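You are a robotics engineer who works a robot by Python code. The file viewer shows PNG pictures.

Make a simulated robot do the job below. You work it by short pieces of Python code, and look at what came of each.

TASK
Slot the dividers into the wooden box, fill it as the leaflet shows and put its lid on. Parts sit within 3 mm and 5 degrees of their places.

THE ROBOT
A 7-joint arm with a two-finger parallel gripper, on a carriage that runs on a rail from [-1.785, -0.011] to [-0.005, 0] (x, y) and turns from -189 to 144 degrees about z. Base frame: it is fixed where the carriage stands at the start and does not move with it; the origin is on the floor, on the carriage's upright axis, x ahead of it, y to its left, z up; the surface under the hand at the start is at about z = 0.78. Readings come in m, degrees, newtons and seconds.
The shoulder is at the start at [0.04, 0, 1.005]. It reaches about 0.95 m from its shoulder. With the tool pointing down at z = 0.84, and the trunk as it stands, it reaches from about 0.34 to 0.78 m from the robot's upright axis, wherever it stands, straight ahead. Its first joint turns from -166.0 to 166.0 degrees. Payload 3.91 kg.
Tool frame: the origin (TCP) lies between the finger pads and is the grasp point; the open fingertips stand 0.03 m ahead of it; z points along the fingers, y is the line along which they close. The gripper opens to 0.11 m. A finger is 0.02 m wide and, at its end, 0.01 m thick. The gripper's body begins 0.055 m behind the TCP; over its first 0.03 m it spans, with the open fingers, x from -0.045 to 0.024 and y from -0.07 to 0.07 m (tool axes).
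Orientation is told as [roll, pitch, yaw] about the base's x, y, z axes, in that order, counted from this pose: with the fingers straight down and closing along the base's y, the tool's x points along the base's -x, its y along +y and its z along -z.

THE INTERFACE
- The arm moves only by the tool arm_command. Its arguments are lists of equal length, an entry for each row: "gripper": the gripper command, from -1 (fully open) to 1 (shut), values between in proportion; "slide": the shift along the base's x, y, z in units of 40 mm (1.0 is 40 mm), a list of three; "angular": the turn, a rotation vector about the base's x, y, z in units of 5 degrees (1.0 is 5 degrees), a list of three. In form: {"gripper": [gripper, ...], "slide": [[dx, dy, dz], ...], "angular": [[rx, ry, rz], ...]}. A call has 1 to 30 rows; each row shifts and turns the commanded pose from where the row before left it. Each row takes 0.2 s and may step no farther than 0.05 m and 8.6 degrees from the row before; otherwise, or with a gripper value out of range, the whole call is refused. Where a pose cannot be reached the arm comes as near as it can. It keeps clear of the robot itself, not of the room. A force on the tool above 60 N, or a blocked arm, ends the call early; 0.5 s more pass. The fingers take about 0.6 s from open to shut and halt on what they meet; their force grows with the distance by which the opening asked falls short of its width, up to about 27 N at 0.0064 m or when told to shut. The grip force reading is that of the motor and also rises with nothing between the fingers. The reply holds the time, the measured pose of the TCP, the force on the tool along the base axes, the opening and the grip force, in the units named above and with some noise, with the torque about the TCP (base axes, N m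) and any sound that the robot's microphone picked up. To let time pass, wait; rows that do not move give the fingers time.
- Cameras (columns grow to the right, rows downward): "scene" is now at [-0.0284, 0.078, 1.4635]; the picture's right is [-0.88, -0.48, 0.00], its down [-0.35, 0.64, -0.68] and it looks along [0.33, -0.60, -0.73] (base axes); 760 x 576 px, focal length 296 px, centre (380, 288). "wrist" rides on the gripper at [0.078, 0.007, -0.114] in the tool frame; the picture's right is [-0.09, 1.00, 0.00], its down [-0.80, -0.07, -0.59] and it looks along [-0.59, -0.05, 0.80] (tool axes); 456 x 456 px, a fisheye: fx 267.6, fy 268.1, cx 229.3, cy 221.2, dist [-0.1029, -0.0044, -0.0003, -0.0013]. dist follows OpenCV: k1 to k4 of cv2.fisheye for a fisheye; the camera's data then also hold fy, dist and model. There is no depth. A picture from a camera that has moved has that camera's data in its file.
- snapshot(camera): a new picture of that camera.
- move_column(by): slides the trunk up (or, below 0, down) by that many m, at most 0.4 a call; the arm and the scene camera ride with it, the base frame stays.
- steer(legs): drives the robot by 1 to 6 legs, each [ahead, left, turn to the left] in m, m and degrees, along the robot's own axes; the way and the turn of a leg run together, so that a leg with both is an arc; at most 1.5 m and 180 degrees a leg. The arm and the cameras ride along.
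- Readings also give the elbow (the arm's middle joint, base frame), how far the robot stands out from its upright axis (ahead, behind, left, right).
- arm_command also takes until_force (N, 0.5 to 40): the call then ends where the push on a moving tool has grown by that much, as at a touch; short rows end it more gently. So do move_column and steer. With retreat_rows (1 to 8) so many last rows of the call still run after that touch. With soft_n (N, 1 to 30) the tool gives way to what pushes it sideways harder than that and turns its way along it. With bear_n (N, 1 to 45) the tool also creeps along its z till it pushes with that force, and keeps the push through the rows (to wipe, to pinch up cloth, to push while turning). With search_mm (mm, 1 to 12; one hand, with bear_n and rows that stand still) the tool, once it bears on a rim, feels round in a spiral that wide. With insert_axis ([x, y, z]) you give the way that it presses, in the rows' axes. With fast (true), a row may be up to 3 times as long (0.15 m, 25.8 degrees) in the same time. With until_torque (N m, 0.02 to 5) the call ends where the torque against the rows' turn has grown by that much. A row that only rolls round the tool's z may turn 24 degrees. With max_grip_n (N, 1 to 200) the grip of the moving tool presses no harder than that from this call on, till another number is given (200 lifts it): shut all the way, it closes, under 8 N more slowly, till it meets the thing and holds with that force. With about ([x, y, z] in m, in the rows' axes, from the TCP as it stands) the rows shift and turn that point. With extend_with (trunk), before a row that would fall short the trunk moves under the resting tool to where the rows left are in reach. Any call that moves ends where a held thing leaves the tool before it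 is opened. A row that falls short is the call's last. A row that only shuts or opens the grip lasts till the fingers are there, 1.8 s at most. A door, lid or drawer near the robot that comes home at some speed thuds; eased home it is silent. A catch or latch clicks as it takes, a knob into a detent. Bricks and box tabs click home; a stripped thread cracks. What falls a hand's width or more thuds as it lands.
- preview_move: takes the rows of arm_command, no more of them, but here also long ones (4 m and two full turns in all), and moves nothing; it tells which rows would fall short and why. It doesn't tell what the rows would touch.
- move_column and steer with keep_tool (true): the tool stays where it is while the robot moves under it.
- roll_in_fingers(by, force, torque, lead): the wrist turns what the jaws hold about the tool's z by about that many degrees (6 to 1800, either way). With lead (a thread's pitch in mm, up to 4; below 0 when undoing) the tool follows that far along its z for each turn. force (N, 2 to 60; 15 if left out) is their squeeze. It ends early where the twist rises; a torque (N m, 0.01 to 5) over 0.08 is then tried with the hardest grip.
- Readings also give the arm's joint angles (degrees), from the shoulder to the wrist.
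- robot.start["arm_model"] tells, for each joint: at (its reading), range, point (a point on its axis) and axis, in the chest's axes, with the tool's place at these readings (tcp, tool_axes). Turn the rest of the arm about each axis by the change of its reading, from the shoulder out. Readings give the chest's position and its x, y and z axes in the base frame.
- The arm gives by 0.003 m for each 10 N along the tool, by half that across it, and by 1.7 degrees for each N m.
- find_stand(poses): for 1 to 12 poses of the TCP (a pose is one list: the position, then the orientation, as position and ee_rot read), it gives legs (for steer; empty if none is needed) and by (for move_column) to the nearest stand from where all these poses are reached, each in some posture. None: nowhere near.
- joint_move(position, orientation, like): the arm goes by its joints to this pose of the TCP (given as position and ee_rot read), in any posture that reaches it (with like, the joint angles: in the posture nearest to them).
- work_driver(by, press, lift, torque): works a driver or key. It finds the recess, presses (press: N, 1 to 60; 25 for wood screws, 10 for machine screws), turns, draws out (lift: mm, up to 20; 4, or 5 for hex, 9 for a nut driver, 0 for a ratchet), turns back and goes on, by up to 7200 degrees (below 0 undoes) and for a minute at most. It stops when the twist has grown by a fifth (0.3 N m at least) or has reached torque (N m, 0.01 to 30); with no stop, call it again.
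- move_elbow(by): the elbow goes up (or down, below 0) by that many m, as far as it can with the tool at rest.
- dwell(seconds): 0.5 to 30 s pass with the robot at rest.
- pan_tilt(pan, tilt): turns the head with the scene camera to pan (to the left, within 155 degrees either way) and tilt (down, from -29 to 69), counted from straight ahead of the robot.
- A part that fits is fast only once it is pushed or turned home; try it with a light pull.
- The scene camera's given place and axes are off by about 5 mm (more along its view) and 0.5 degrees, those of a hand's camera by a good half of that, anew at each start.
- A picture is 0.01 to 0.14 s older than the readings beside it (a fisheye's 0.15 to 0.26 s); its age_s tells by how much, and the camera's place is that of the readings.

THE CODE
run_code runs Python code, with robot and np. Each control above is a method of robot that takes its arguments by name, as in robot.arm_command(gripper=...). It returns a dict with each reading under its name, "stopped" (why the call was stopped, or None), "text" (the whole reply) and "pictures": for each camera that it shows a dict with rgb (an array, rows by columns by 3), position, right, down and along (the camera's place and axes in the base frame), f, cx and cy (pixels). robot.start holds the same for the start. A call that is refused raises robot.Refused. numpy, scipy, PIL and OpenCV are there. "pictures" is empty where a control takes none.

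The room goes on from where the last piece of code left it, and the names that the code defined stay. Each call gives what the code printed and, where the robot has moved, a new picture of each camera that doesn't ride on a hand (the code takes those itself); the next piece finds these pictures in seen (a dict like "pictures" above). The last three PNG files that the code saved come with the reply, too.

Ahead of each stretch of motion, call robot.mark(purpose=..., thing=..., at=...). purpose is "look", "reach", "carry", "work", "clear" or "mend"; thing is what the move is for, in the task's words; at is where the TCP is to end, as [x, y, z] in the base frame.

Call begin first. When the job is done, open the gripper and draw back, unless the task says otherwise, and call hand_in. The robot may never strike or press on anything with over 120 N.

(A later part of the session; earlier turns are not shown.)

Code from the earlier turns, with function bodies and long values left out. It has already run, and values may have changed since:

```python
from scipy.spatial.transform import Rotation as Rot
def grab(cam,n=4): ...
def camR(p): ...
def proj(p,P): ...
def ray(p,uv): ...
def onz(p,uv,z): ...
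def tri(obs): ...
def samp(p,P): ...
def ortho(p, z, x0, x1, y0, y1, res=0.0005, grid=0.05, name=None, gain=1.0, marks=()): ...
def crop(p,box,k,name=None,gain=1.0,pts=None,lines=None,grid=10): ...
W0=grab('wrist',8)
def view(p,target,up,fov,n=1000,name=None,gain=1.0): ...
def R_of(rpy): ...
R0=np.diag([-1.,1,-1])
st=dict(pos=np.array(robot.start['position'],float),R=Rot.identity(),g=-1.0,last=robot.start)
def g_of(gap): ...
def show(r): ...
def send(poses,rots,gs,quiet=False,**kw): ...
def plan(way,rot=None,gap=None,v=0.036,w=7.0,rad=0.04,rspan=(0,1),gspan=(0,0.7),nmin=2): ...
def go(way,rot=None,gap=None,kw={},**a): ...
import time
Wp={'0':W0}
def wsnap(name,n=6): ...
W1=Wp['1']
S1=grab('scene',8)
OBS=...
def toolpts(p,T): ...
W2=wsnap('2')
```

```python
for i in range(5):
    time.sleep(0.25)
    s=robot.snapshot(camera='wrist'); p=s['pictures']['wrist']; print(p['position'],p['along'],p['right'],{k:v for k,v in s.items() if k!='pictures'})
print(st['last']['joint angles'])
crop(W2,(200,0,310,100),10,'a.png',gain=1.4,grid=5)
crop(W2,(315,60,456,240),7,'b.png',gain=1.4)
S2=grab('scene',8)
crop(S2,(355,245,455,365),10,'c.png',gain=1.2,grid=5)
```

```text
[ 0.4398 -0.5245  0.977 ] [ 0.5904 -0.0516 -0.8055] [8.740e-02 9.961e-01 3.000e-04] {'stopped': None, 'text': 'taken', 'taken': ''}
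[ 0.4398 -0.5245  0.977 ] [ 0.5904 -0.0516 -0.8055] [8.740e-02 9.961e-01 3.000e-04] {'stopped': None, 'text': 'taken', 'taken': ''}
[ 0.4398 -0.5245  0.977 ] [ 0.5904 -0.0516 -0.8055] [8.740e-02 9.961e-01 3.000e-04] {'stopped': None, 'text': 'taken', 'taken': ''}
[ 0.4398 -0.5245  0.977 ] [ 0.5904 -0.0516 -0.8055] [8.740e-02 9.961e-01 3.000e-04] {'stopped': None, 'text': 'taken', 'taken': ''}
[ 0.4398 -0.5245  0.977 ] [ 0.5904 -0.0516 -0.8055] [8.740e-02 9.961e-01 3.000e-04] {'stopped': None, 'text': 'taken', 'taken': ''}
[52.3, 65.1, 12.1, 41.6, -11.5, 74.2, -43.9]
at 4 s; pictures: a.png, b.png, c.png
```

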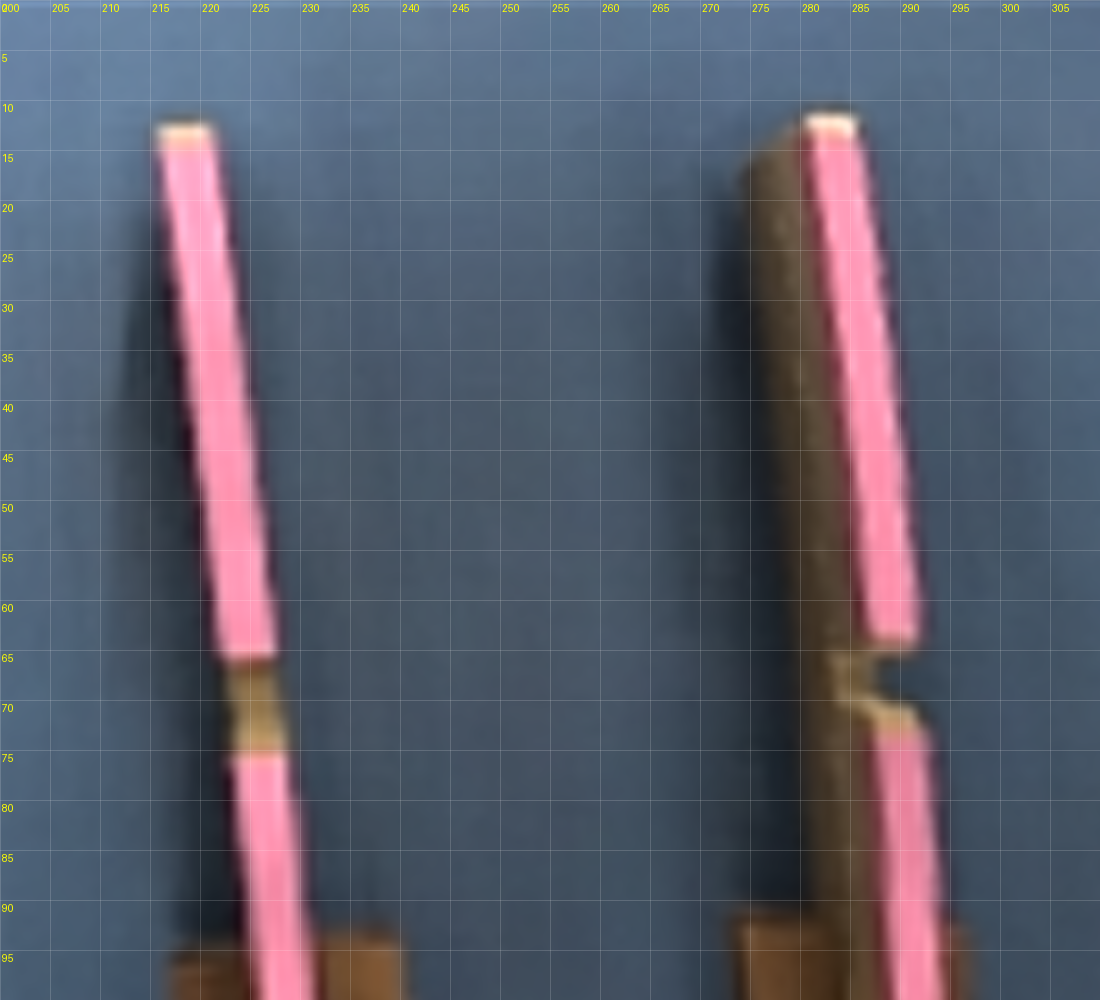

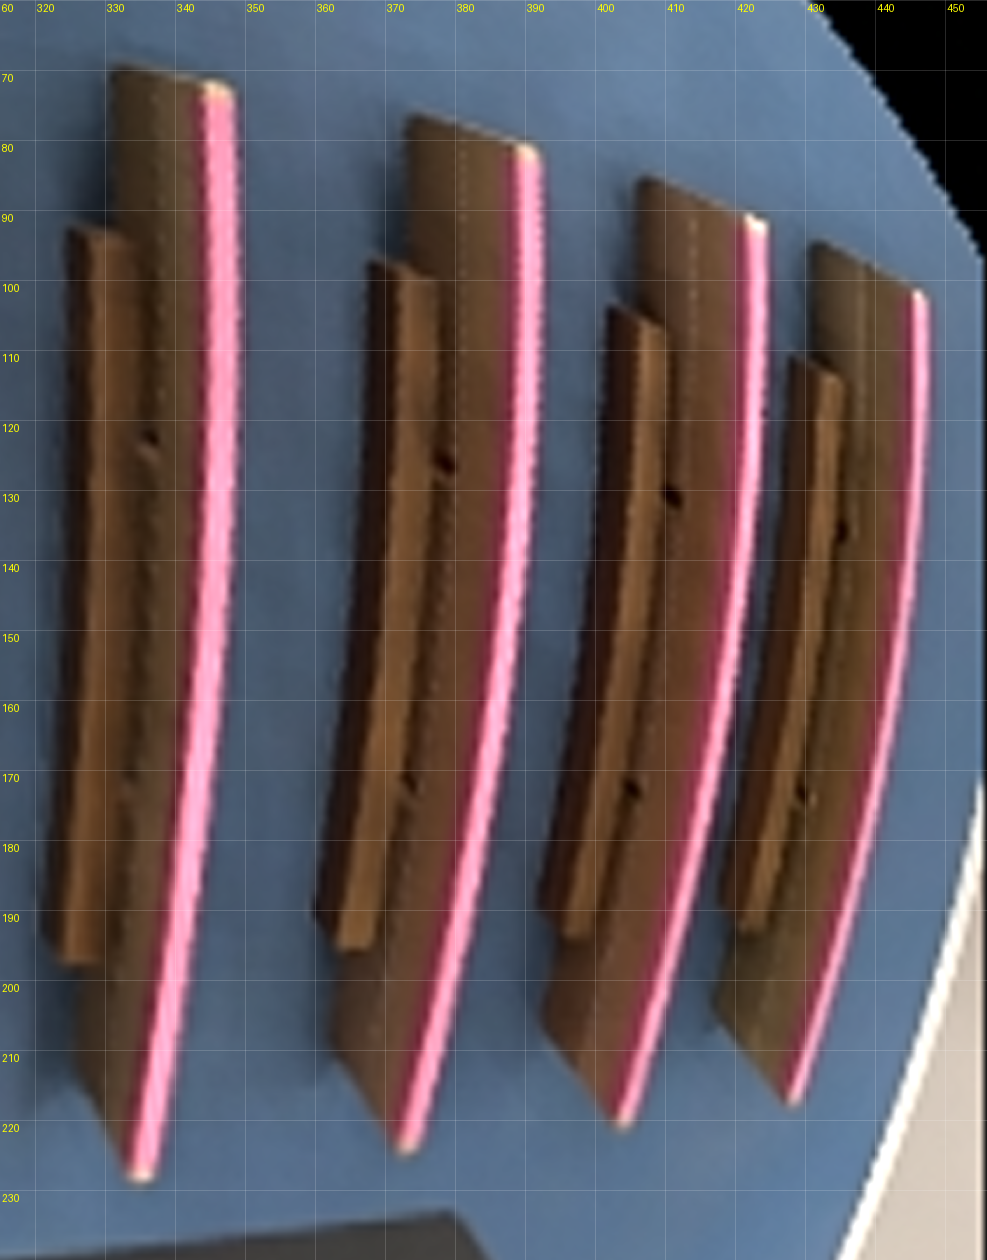

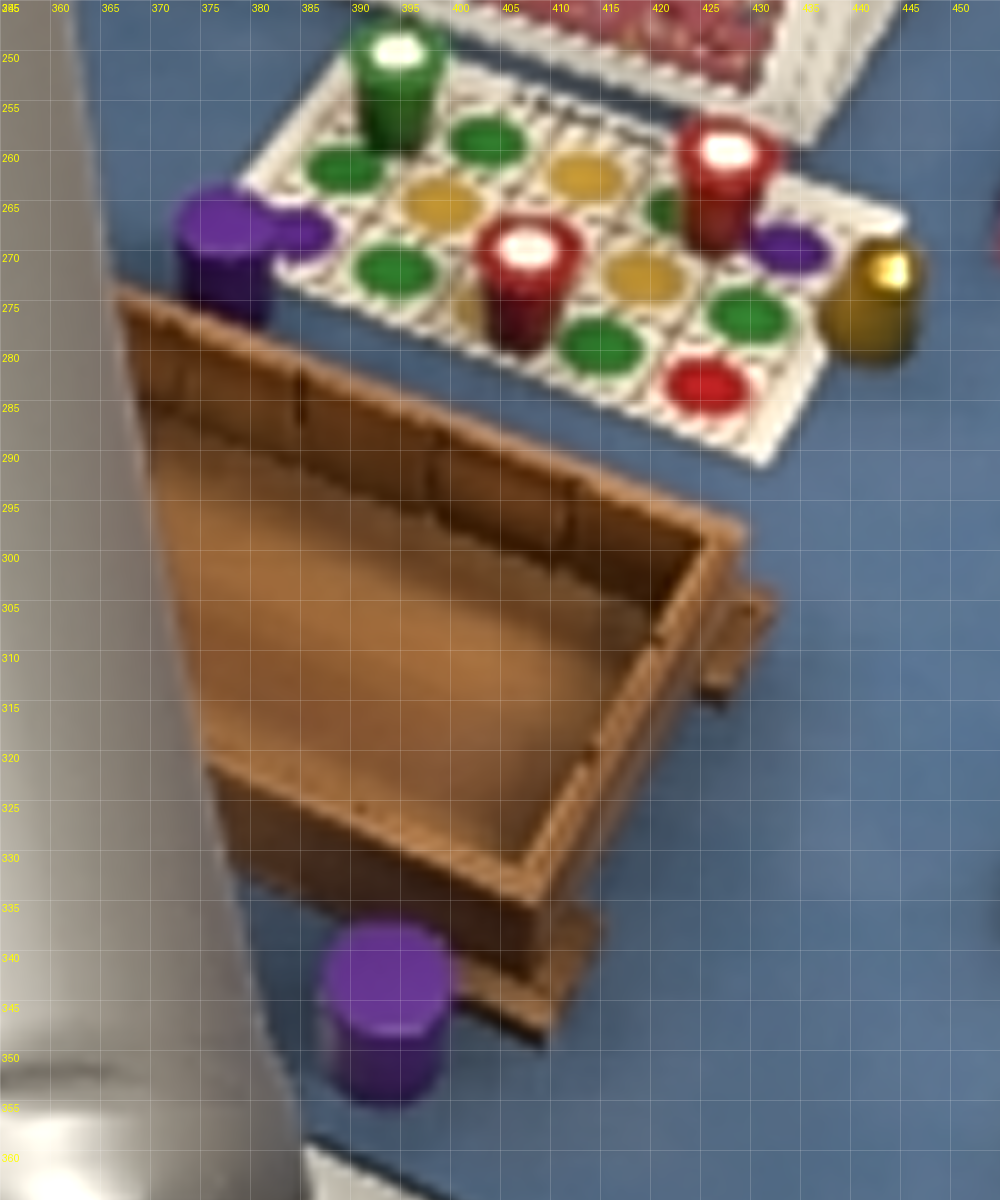

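```python
from scipy.optimize import least_squares
add={'L1n':(218.5,12.8),'L2n':(283.2,12),'s1n':(346,72),'s2n':(390.3,81),'s3n':(423,91),'s4n':(446.3,101.7),'s1f':(335.2,228.9),'s4f':(428.2,218),
'L1e1':(224.7,65.8),'L2e1':(289.3,64.3),'L2e2':(292.8,125.2),'L2e3':(292.5,181.7)}
for k,v in add.items(): OBS[k]['2']=v
OBS['s2f']={'0':(228,220.2),'2':(373,224.8)}; OBS['s3f']={'0':(253,217.8),'2':(403.8,221.3)}
OBS['L1e2']={'0':(142.6,178.2),'1':(166.3,164.4),'2':(231.5,128.7)}
OBS['L1e3']={'0':(149,201.8),'2':(236.8,186)}; OBS['L1e4']={'0':(155.5,223.3),'2':(241,233.5)}
OBS['s4b']['2']=(431.3,94.3)
OBS['leafc']={'1':(101.5,229),'2':(107.3,236.5)}
del OBS['leafc']
FING=[('0',0.1099,-1,(138.3,177.5)),('0',0.1099,1,(315.7,162.2)),('1',0.0502,-1,(183,171.5)),('1',0.0502,1,(267.5,163.7)),('2',0.0282,-1,(201,169.7)),('2',0.0282,1,(249.7,164.7))]
MR=camR(W0)@R0    # camera axes (rows) in the tool frame
Mp=np.array([0.078,0.007,-0.114])
def toolpose(p):
    Rt=camR(p).T@MR; return p['position']-Rt@Mp,Rt
CAL=np.zeros(6)
def cor(p,cal=None,d=None):
    cal=CAL if cal is None else cal
    t,Rt=toolpose(p); q=dict(p)
    Rc=MR@Rot.from_rotvec(cal[3:6]).as_matrix().T@Rt.T
    q['position']=t+Rt@(Mp+cal[:3])
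    if d is not None:
        q['position']=q['position']+d[:3]; Rc=Rc@Rot.from_rotvec(d[3:]).as_matrix().T
    q['right'],q['down'],q['along']=Rc; q['t']=t; q['Rt']=Rt
    return q
def bundle(OBS,FING,sp=0.0002,sr=0.0004,verbose=True):
    names=[k for k,o in OBS.items() if len(o)>1]; views=sorted({n for k in names for n in OBS[k]})
    X0=np.array([tri([(cor(Wp[n]),np.array(uv)) for n,uv in OBS[k].items()])[0] for k in names])
    def res(x,info=False):
        cal=x[:6]; f=x[6:9]; D=x[9:9+6*len(views)].reshape(-1,6); X=x[9+6*len(views):].reshape(-1,3)
        out=[]; per={}
        for j,n in enumerate(views):
            c=cor(Wp[n],cal,D[j]); idx=[i for i,k in enumerate(names) if n in OBS[k]]
            e=(proj(c,X[idx])-np.array([OBS[names[i]][n] for i in idx])); out.append((e/0.35).ravel())
            for i,ee in zip(idx,e): per.setdefault(names[i],{})[n]=ee.round(1).tolist()
        fe=[]
        for n,gap,s,uv in FING:
            c=cor(Wp[n],cal); P=c['t']+c['Rt']@np.array([0.01+f[0],s*(gap/2+f[1]),0.03+f[2]]); e=proj(c,P)-uv; out.append(e/0.5); fe.append(e.round(1))
        out+= [cal[:3]/0.003,cal[3:]/0.006,f/0.001,(D[:,:3]/sp).ravel(),(D[:,3:]/sr).ravel()]
        if info: return per,fe
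        return np.concatenate(out)
    x0=np.r_[CAL,np.zeros(3+6*len(views)),X0.ravel()]
    s=least_squares(res,x0,x_scale=0.001,loss='soft_l1',f_scale=2)
    x=s.x; per,fe=res(x,True); X=x[9+6*len(views):].reshape(-1,3)
    sd=np.sqrt(np.diag(np.linalg.inv(s.jac.T@s.jac)))
    print('cal mm',(x[:3]*1e3).round(2),'deg',np.degrees(x[3:6]).round(3),'fing',(x[6:9]*1e3).round(2),'sd',(sd[:3]*1e3).round(2),np.degrees(sd[3:6]).round(3),'cost',s.cost)
    D=x[9:9+6*len(views)].reshape(-1,6)
    if verbose:
        print('fing res',fe)
        for n,d in zip(views,D): print(n,(d[:3]*1e3).round(2),np.degrees(d[3:]).round(3))
        for k,P in zip(names,X): print(k,P.round(4),per[k])
    return x[:6],dict(zip(names,X)),dict(zip(views,D))
cal,PT,DV=bundle(OBS,FING)
for n in '012': t,Rt=toolpose(Wp[n]); print(t.round(4),Rot.from_matrix(Rt@R0).as_euler('xyz',degrees=True).round(2))
```

```text
cal mm [-1.09  0.12  0.46] deg [-0.406 -0.224  0.067] fing [ 0.14  0.35 -0.04] sd [1.11 0.35 1.35] [0.136 0.146 0.153] cost 42.026818400796394
fing res [array([-0.3, -0.2]), array([-0.4, -0.1]), array([ 0.1, -0.1]), array([0.5, 0.3]), array([ 0.1, -0.3]), array([-0.1,  0.5])]
0 [ 0.04 -0.22 -0.12] [-0.021  0.005 -0.004]
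1 [-0.03  2.14  0.25] [ 0.035 -0.007  0.012]
2 [-0.01 -0.24 -0.1 ] [-0.008  0.001 -0.007]
L1n [ 0.4061 -0.5269  0.8099] {'0': [0.1, 0.3], '1': [0.1, -0.2], '2': [-0.1, -0.0]}
L2n [ 0.406  -0.4867  0.8104] {'0': [0.1, 0.5], '1': [0.1, -0.3], '2': [-0.1, -0.0]}
s1n [ 0.4483 -0.4462  0.8101] {'0': [-0.2, 0.2], '1': [0.3, -0.0], '2': [-0.1, -0.1]}
s2n [ 0.448  -0.4063  0.8105] {'0': [-0.2, 0.0], '1': [0.3, 0.1], '2': [-0.1, -0.1]}
s3n [ 0.4476 -0.3664  0.8111] {'0': [-0.1, -0.2], '1': [-0.0, -0.2], '2': [0.0, 0.3]}
s4n [ 0.4474 -0.326   0.8106] {'0': [-0.1, 0.0], '1': [0.2, 0.1], '2': [-0.1, -0.1]}
s1f [ 0.5786 -0.4458  0.8122] {'0': [-0.1, -0.4], '1': [0.1, 0.5], '2': [-0.0, -0.1]}
s4f [ 0.5783 -0.3255  0.8117] {'0': [-0.2, -0.3], '1': [0.3, 0.1], '2': [-0.1, 0.1]}
s4b [ 0.4485 -0.3253  0.7835] {'0': [-0.3, -0.3], '1': [0.3, 0.0], '2': [-0.1, 0.2]}
L1b [ 0.4056 -0.5252  0.7892] {'0': [-0.0, -0.0], '1': [0.0, 0.0]}
card1 [ 0.3251 -0.6478  0.7867] {'0': [-0.1, 0.0], '1': [0.1, 0.0]}
card2 [ 0.324  -0.5239  0.7823] {'0': [0.1, 0.0], '1': [-0.0, -0.0]}
gtop [ 0.2897 -0.6028  0.8212] {'0': [-0.0, -0.0], '1': [0.0, 0.0]}
slotA [ 0.3317 -0.408   0.8346] {'0': [0.4, 0.5], '1': [-0.3, -0.4]}
slotB [ 0.3306 -0.364   0.8281] {'0': [0.1, 0.1], '1': [-0.0, -0.1]}
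boxA [ 0.3377 -0.4581  0.8324] {'0': [0.4, 0.3], '1': [-0.2, -0.3]}
footA [ 0.3486 -0.4686  0.795 ] {'0': [-0.0, -0.0], '1': [0.0, 0.0]}
footB [ 0.3469 -0.3056  0.7968] {'0': [-0.1, -0.2], '1': [0.1, 0.2]}
L1e1 [ 0.4466 -0.5266  0.8117] {'0': [-0.1, 0.1], '1': [-0.1, -0.2], '2': [0.1, 0.1]}
L2e1 [ 0.4466 -0.4866  0.8111] {'0': [0.0, -0.1], '1': [-0.1, 0.1], '2': [0.0, 0.0]}
L2e2 [ 0.4894 -0.4862  0.811 ] {'0': [-0.1, 0.1], '1': [0.3, 0.1], '2': [-0.1, -0.1]}
L2e3 [ 0.5323 -0.486   0.8109] {'0': [-0.2, -0.5], '1': [0.1, 0.3], '2': [-0.0, 0.0]}
L2e4 [ 0.5764 -0.4861  0.8092] {'0': [0.0, -0.3], '1': [-0.0, 0.2]}
s2f [ 0.5793 -0.4055  0.8114] {'0': [0.0, -0.4], '2': [-0.0, 0.2]}
s3f [ 0.5788 -0.3656  0.8115] {'0': [0.0, -0.1], '2': [-0.0, 0.0]}
L1e2 [ 0.4898 -0.5263  0.8113] {'0': [-0.1, 0.1], '1': [0.2, 0.1], '2': [-0.1, -0.1]}
L1e3 [ 0.5324 -0.5262  0.8115] {'0': [0.0, 0.2], '2': [-0.0, -0.1]}
L1e4 [ 0.575  -0.526   0.8121] {'0': [-0.0, 0.4], '2': [0.0, -0.2]}
[ 0.4042 -0.3907  1.0411] [0. 0. 0.]
[ 0.4557 -0.4589  0.9605] [ 0.01  0.18 -0.03]
[ 0.5175 -0.5316  0.8628] [-0.06  0.16  0.04]
at 4 s; pictures: none, as the robot has not moved
```

```python
def show(r):
    print('t',r['clock'],'pos',r['position'],'cmd',st['pos'].round(4).tolist(),'rot',r['ee_rot'],'F',r['ft_force'],'T',r['wrist_torque'],'gap',r['finger_gap'],'gf',r['grasp_force'],'stopped',r['stopped'], {k:v for k,v in r.items() if k not in robot.start and k not in ('pictures','text') and not k.startswith('joints allow')})
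def wsnap(name,n=6):
    time.sleep(0.3)
    p=grab('wrist',n); p['tcp']=np.array(st['last']['position']); p['rpy']=np.array(st['last']['ee_rot']); p['gap']=st['last']['finger_gap']; p['cmd']=st['pos'].copy(); p['cmdR']=st['R']; p['q']=st['last']['joint angles']; Wp[name]=p
    t,Rt=toolpose(p); print(name,'camtool',t.round(4),Rot.from_matrix(Rt@R0).as_euler('xyz',degrees=True).round(2),'read-cam',((p['tcp']-t)*1e3).round(1),'cmd-cam',((p['cmd']-t)*1e3).round(1))
    return p
Wp['0']['cmd']=np.array(robot.start['position']); Wp['1']['cmd']=np.array([0.455,-0.46,0.96]); Wp['2']['cmd']=np.array([0.515,-0.534,0.862])
def grip(gap=None,n=1,**kw):
    g=1.0 if gap is None else g_of(gap)
    return send([st['pos']]*n,[st['R']]*n,[g]*n,**kw)
p0=st['pos'].copy()
r=go([p0+[-0.0042,0.0055,-0.012],p0+[-0.0042,0.0055,-0.033]],gap=0.02,v=0.012,kw=dict(until_force=6))
W3=wsnap('3')
crop(W3,(140,0,380,255),5,'a.png',gain=1.4)
```

```text
t 5.4 pos [0.5119, -0.5277, 0.8294] cmd [0.5108, -0.5285, 0.829] rot [0.0, 0.2, 0.0] F [0.4, 0.4, -0.4] T [-0.02, -0.01, -0.02] gap 0.0203 gf 0.0 stopped None {}
3 camtool [ 0.512  -0.5286  0.8282] [-0.13  0.21  0.03] read-cam [-0.1  0.9  1.2] cmd-cam [-1.2  0.1  0.8]
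at 5 s; pictures: scene, a.png
```

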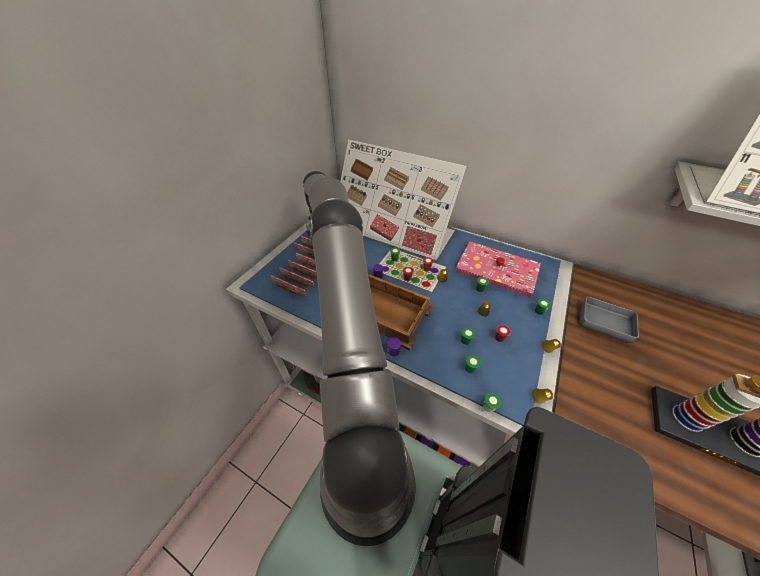

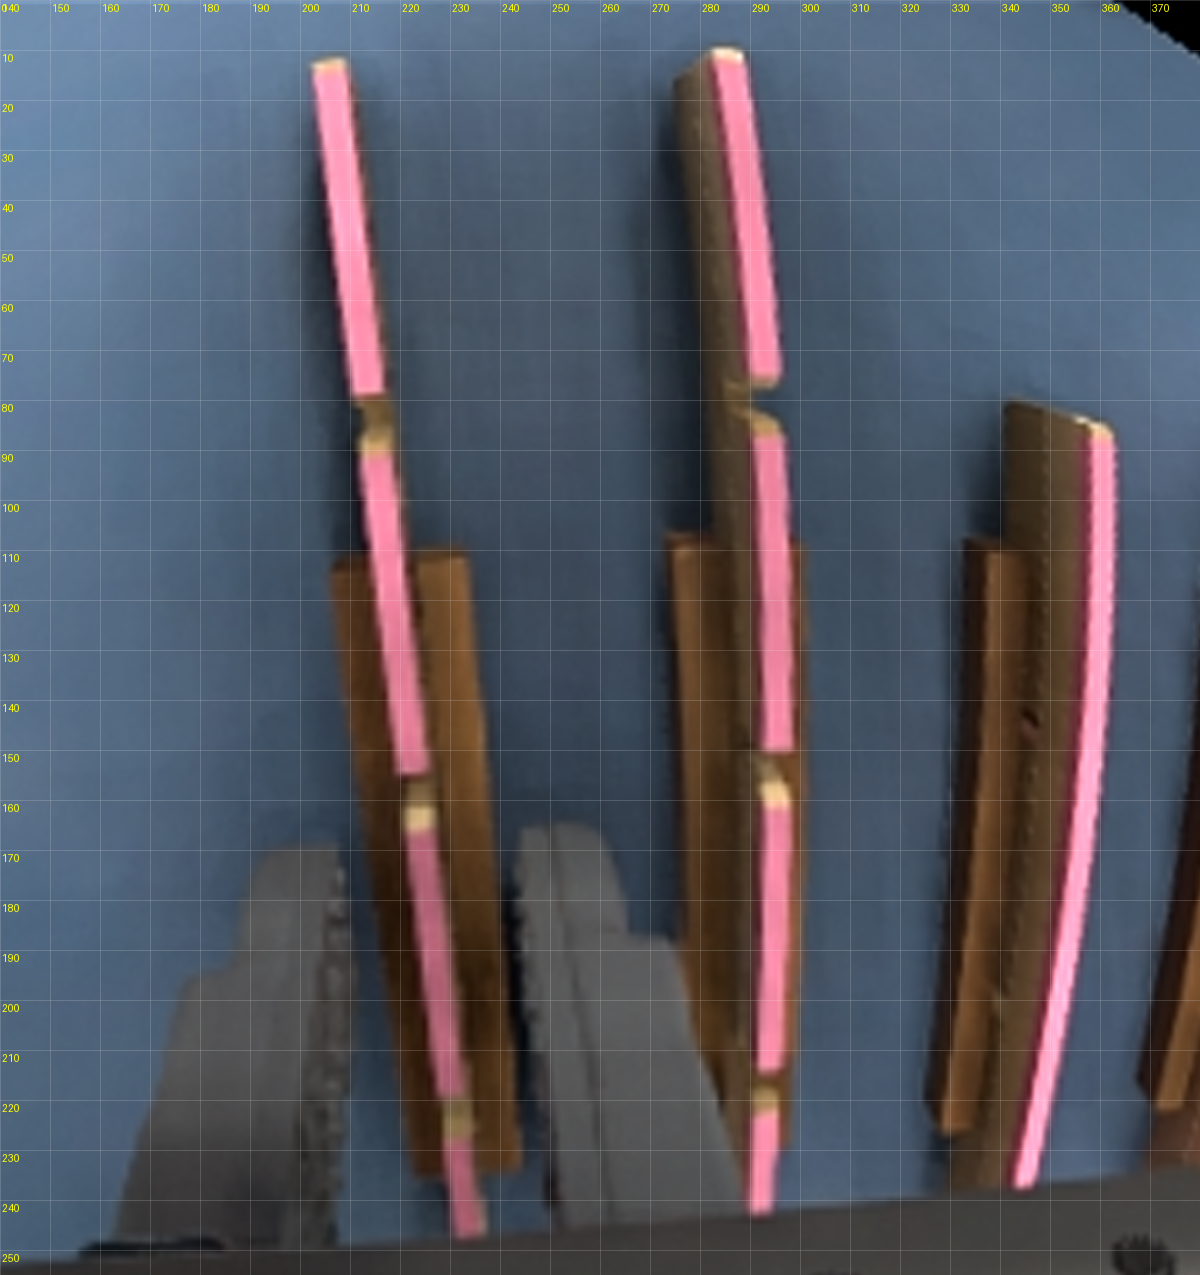

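```python
add={'L1n':(205.8,12),'L2n':(285.5,10),'s1n':(360.3,85.3),'L1e1':(213.8,78.8),'L1e2':(222.6,154.7),'L1e3':(230.3,219.3),'L2e1':(293,75.8),'L2e2':(295.6,150.2),'L2e3':(294,214.2)}
for k,v in add.items(): OBS[k]['3']=v
OBS['st1']={'0':(148.5,159.6),'1':(174.5,139.8),'2':(240,93.3),'3':(233.3,110)}
OBS['st2']={'0':(160.8,208.6),'2':(248.8,202.8),'3':(244.5,233.5)}
FING+=[('3',0.0203,-1,(207.8,168.6)),('3',0.0203,1,(243.3,165.6))]
OFF=np.array([0.001,0.0005,0.0003])
def toolpose_cam(p):
    Rt=camR(p).T@MR; return p['position']-Rt@Mp,Rt
def toolpose(p):
    if 'tp' in p: return p['tp']
    t,Rt=toolpose_cam(p)
    if 'cmd' in p:
        w=p.get('wcmd',0.5)
        t=w*(p['cmd']+OFF)+(1-w)/2*(t+p['tcp'])
        Rr=R_of(p['rpy']).as_matrix()@R0
        Rt=Rot.from_matrix(np.array([Rt,Rr])).mean().as_matrix()
    p['tp']=(t,Rt); return t,Rt
def wsnap(name,n=6,wcmd=0.5):
    time.sleep(0.3)
    p=grab('wrist',n); p['tcp']=np.array(st['last']['position']); p['rpy']=np.array(st['last']['ee_rot']); p['gap']=st['last']['finger_gap']; p['cmd']=st['pos'].copy(); p['cmdR']=st['R']; p['q']=st['last']['joint angles']; p['wcmd']=wcmd; Wp[name]=p
    t,Rt=toolpose_cam(p); print(name,'camtool',t.round(4),Rot.from_matrix(Rt@R0).as_euler('xyz',degrees=True).round(2),'read-cmd',((p['tcp']-p['cmd'])*1e3).round(1),'cam-cmd',((t-p['cmd'])*1e3).round(1))
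    return p
cal,PT,DV=bundle(OBS,FING,sp=0.0005,sr=0.001)
for n in '0123': t,Rt=toolpose(Wp[n]); print(t.round(4),((t+DV[n][:3]-Wp[n]['cmd'])*1e3).round(1),Rot.from_matrix(Rt@R0).as_euler('xyz',degrees=True).round(2))
```

```text
cal mm [-1.6   0.39  0.17] deg [-0.324 -0.002  0.155] fing [ 0.18  0.38 -0.01] sd [1.12 0.46 1.27] [0.162 0.182 0.164] cost 26.68473560701508
fing res [array([-0.2, -0.2]), array([-0.3, -0.2]), array([ 0.2, -0.1]), array([0.6, 0.3]), array([ 0.1, -0.3]), array([-0. ,  0.5]), array([-0.2,  0.1]), array([-0.3,  0. ])]
0 [ 0.23 -0.26 -0.33] [-0.048  0.009  0.004]
1 [-0.54  0.95  0.57] [ 0.063 -0.004  0.019]
2 [ 0.37 -0.57 -0.82] [-0.01  -0.013 -0.009]
3 [-0.1   0.05  0.51] [ 0.005  0.009 -0.011]
L1n [ 0.4055 -0.5287  0.8087] {'0': [0.0, 0.2], '1': [0.2, -0.1], '2': [-0.0, -0.1], '3': [-0.1, 0.0]}
L2n [ 0.4054 -0.4884  0.8089] {'0': [0.0, 0.4], '1': [0.0, -0.3], '2': [-0.2, -0.1], '3': [0.2, 0.1]}
s1n [ 0.4482 -0.4476  0.8084] {'0': [-0.1, 0.2], '1': [0.3, 0.1], '2': [-0.2, 0.1], '3': [0.1, -0.2]}
s2n [ 0.4479 -0.4074  0.809 ] {'0': [-0.1, -0.0], '1': [0.2, 0.1], '2': [-0.0, -0.1]}
s3n [ 0.4475 -0.3673  0.8096] {'0': [0.0, -0.2], '1': [-0.1, -0.2], '2': [0.1, 0.3]}
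s4n [ 0.4473 -0.3267  0.8092] {'0': [0.1, 0.1], '1': [-0.0, 0.1], '2': [0.0, -0.2]}
s1f [ 0.5793 -0.4474  0.81  ] {'0': [0.0, -0.3], '1': [-0.0, 0.4], '2': [0.0, -0.1]}
s4f [ 0.5791 -0.3263  0.8096] {'0': [-0.1, -0.1], '1': [0.1, -0.1], '2': [-0.0, 0.1]}
s4b [ 0.4483 -0.326   0.7819] {'0': [-0.1, -0.3], '1': [0.1, 0.0], '2': [-0.0, 0.2]}
L1b [ 0.4049 -0.5268  0.7884] {'0': [-0.0, -0.0], '1': [0.0, 0.0]}
card1 [ 0.3239 -0.6495  0.7868] {'0': [-0.1, 0.0], '1': [0.1, 0.0]}
card2 [ 0.323  -0.5253  0.7823] {'0': [0.0, 0.0], '1': [-0.0, -0.0]}
gtop [ 0.2886 -0.6044  0.8214] {'0': [-0.1, -0.0], '1': [0.1, 0.0]}
slotA [ 0.331  -0.409   0.8346] {'0': [0.4, 0.4], '1': [-0.2, -0.4]}
slotB [ 0.3299 -0.365   0.8283] {'0': [0.0, 0.0], '1': [-0.0, -0.0]}
boxA [ 0.3369 -0.4593  0.8323] {'0': [0.3, 0.2], '1': [-0.2, -0.2]}
footA [ 0.3478 -0.4699  0.7948] {'0': [-0.1, -0.1], '1': [0.0, 0.0]}
footB [ 0.3463 -0.3067  0.7973] {'0': [-0.1, -0.2], '1': [0.0, 0.2]}
L1e1 [ 0.4463 -0.5284  0.8103] {'0': [-0.1, 0.1], '1': [-0.0, -0.2], '2': [0.2, 0.2], '3': [-0.1, -0.1]}
L2e1 [ 0.4464 -0.4883  0.8094] {'0': [0.0, -0.2], '1': [-0.1, 0.1], '2': [-0.1, 0.1], '3': [0.1, -0.1]}
L2e2 [ 0.4895 -0.4879  0.8091] {'0': [-0.1, 0.1], '1': [0.2, 0.1], '2': [-0.2, -0.1], '3': [0.1, -0.0]}
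L2e3 [ 0.5326 -0.4877  0.8091] {'0': [-0.1, -0.4], '1': [0.1, 0.2], '2': [0.1, 0.0], '3': [-0.1, 0.0]}
L2e4 [ 0.5764 -0.4877  0.808 ] {'0': [0.0, -0.2], '1': [-0.0, 0.2]}
s2f [ 0.5798 -0.407   0.8093] {'0': [0.0, -0.3], '2': [-0.0, 0.2]}
s3f [ 0.5794 -0.3669  0.8095] {'0': [-0.0, 0.0], '2': [0.0, -0.0]}
L1e2 [ 0.4896 -0.5283  0.8094] {'0': [-0.0, -0.1], '1': [0.2, -0.1], '2': [-0.0, -0.3], '3': [-0.1, 0.4]}
L1e3 [ 0.5329 -0.5281  0.8091] {'0': [0.2, 0.1], '2': [0.2, -0.2], '3': [-0.3, 0.1]}
L1e4 [ 0.5756 -0.5281  0.81  ] {'0': [-0.0, 0.4], '2': [0.0, -0.2]}
st1 [ 0.4695 -0.5202  0.7861] {'0': [0.0, -0.3], '1': [-0.3, 0.1], '2': [-0.1, 0.2], '3': [0.2, -0.1]}
st2 [ 0.561  -0.5197  0.7889] {'0': [-0.2, 0.4], '2': [0.1, 0.1], '3': [-0.0, -0.3]}
[ 0.4042 -0.3913  1.0415] [ 0.9  0.3 -0.3] [0. 0. 0.]
[ 0.4559 -0.4591  0.9606] [0.4 1.8 1.2] [ 0.05  0.14 -0.01]
[ 0.5168 -0.5332  0.8628] [ 2.2  0.2 -0. ] [-0.03  0.18  0.02]
[ 0.5119 -0.5281  0.8291] [1.  0.5 0.6] [-0.07  0.2   0.02]
at 5 s; pictures: none, as the robot has not moved
```

```python
CAL=cal.copy()
p=st['pos']+[0.001,0,-0.0025]
r=send([p,p,p],[st['R']]*3,[g_of(0.012),1,1])
W4=wsnap('4')
crop(W4,(140,0,380,255),4,'a.png',gain=1.4)
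robot.mark(purpose='carry',thing='first long divider',at=[0.223,-0.409,0.835])
p0=st['pos'].copy()
r=go([p0+[0,0,0.10],(0.30,-0.43,0.945)],rad=0.06)
W5=wsnap('5')
crop(W5,(0,0,456,300),3,'b.png',gain=1.2,grid=20)
```

```text
t 6.0 pos [0.5123, -0.5268, 0.8287] cmd [0.5118, -0.5285, 0.8265] rot [0.1, 0.2, 0.1] F [-1.4, 1.0, 1.7] T [0.07, 0.03, 0.05] gap 0.0023 gf 26.6 stopped None {'mean force': [-2.01, 2.33, 2.48]}
4 camtool [ 0.5116 -0.5278  0.8268] [0.08 0.24 0.16] read-cmd [0.5 1.7 2.2] cam-cmd [-0.2  0.7  0.3]
t 8.6 pos [0.3028, -0.4305, 0.943] cmd [0.3, -0.43, 0.945] rot [0.0, 0.1, 0.0] F [-0.6, 0.2, -0.4] T [0.0, -0.05, -0.01] gap 0.0023 gf 27.4 stopped None {}
5 camtool [ 0.3021 -0.4294  0.9439] [-0.03  0.18  0.07] read-cmd [ 2.8 -0.5 -2. ] cam-cmd [ 2.1  0.6 -1.1]
at 9 s; pictures: scene, a.png, b.png
```

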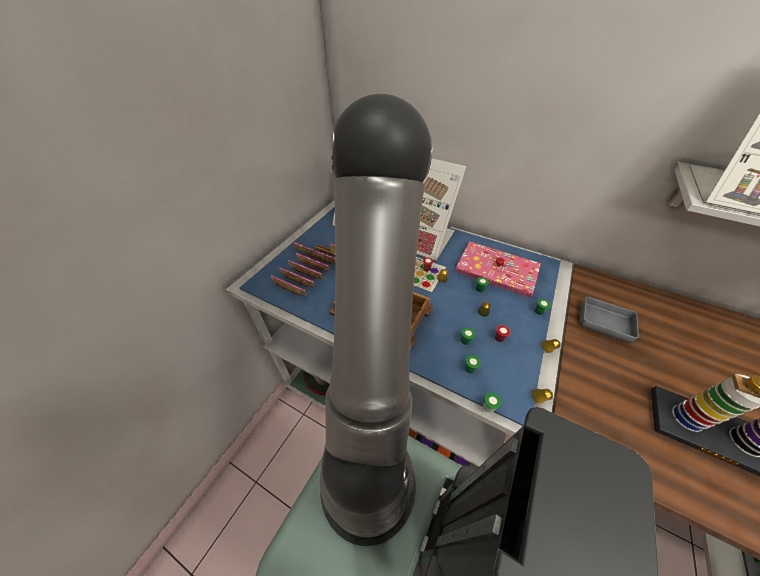

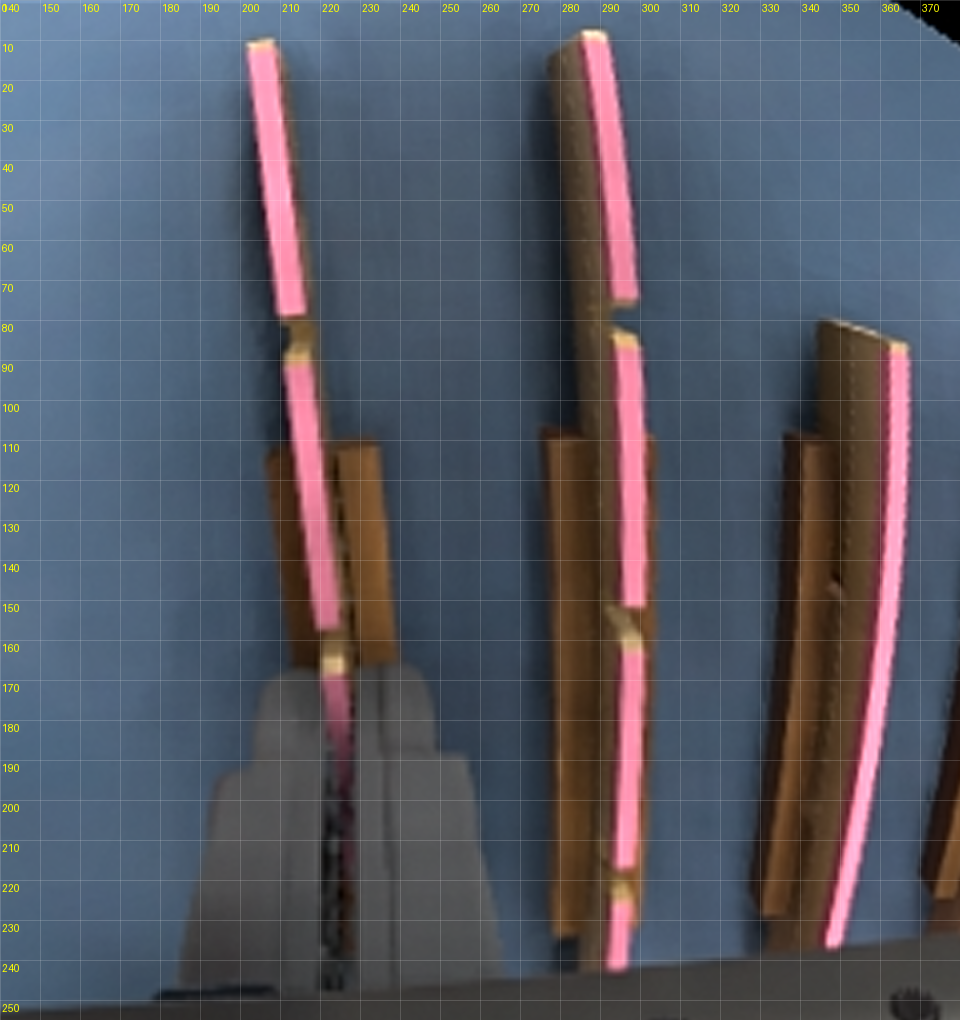

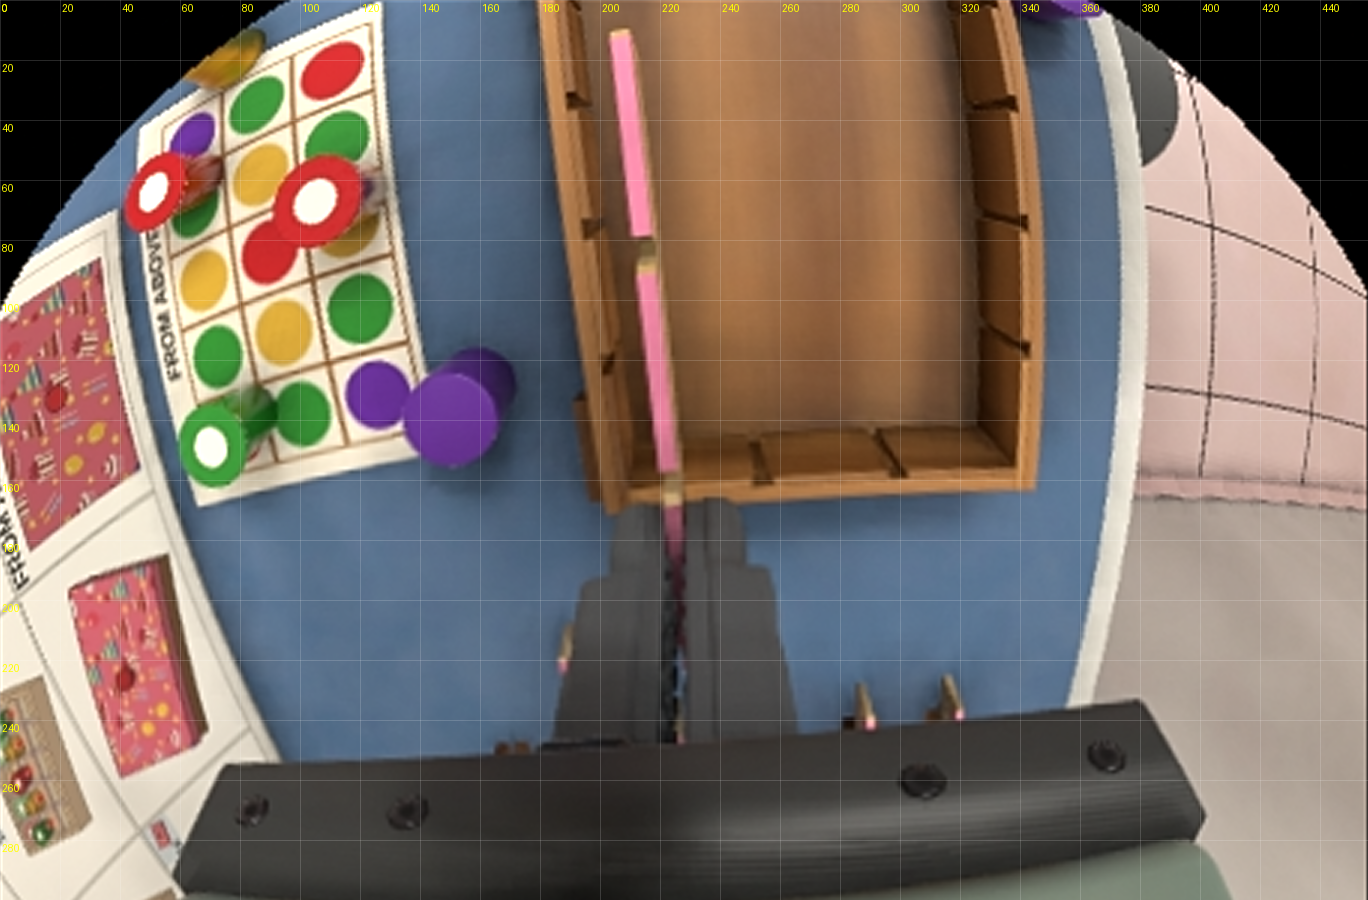

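```python
crop(W5,(170,0,360,180),7,'a.png',gain=1.5)
r=go([(0.232,-0.41,0.93),(0.223,-0.409,0.905)],v=0.03)
W6=wsnap('6')
crop(W6,(0,0,456,300),3,'b.png',gain=1.2,grid=20)
crop(W6,(130,0,370,255),5.5,'c.png',gain=1.5)
```

```text
t 10.2 pos [0.2224, -0.4097, 0.9054] cmd [0.223, -0.409, 0.905] rot [0.0, 0.2, 0.0] F [-0.4, -1.4, 0.1] T [0.0, 0.0, 0.04] gap 0.0023 gf 27.3 stopped None {}
6 camtool [ 0.2241 -0.4104  0.9045] [-0.07  0.12  0.03] read-cmd [-0.6 -0.7  0.4] cam-cmd [ 1.1 -1.4 -0.5]
at 10 s; pictures: scene, a.png, b.png, c.png
```

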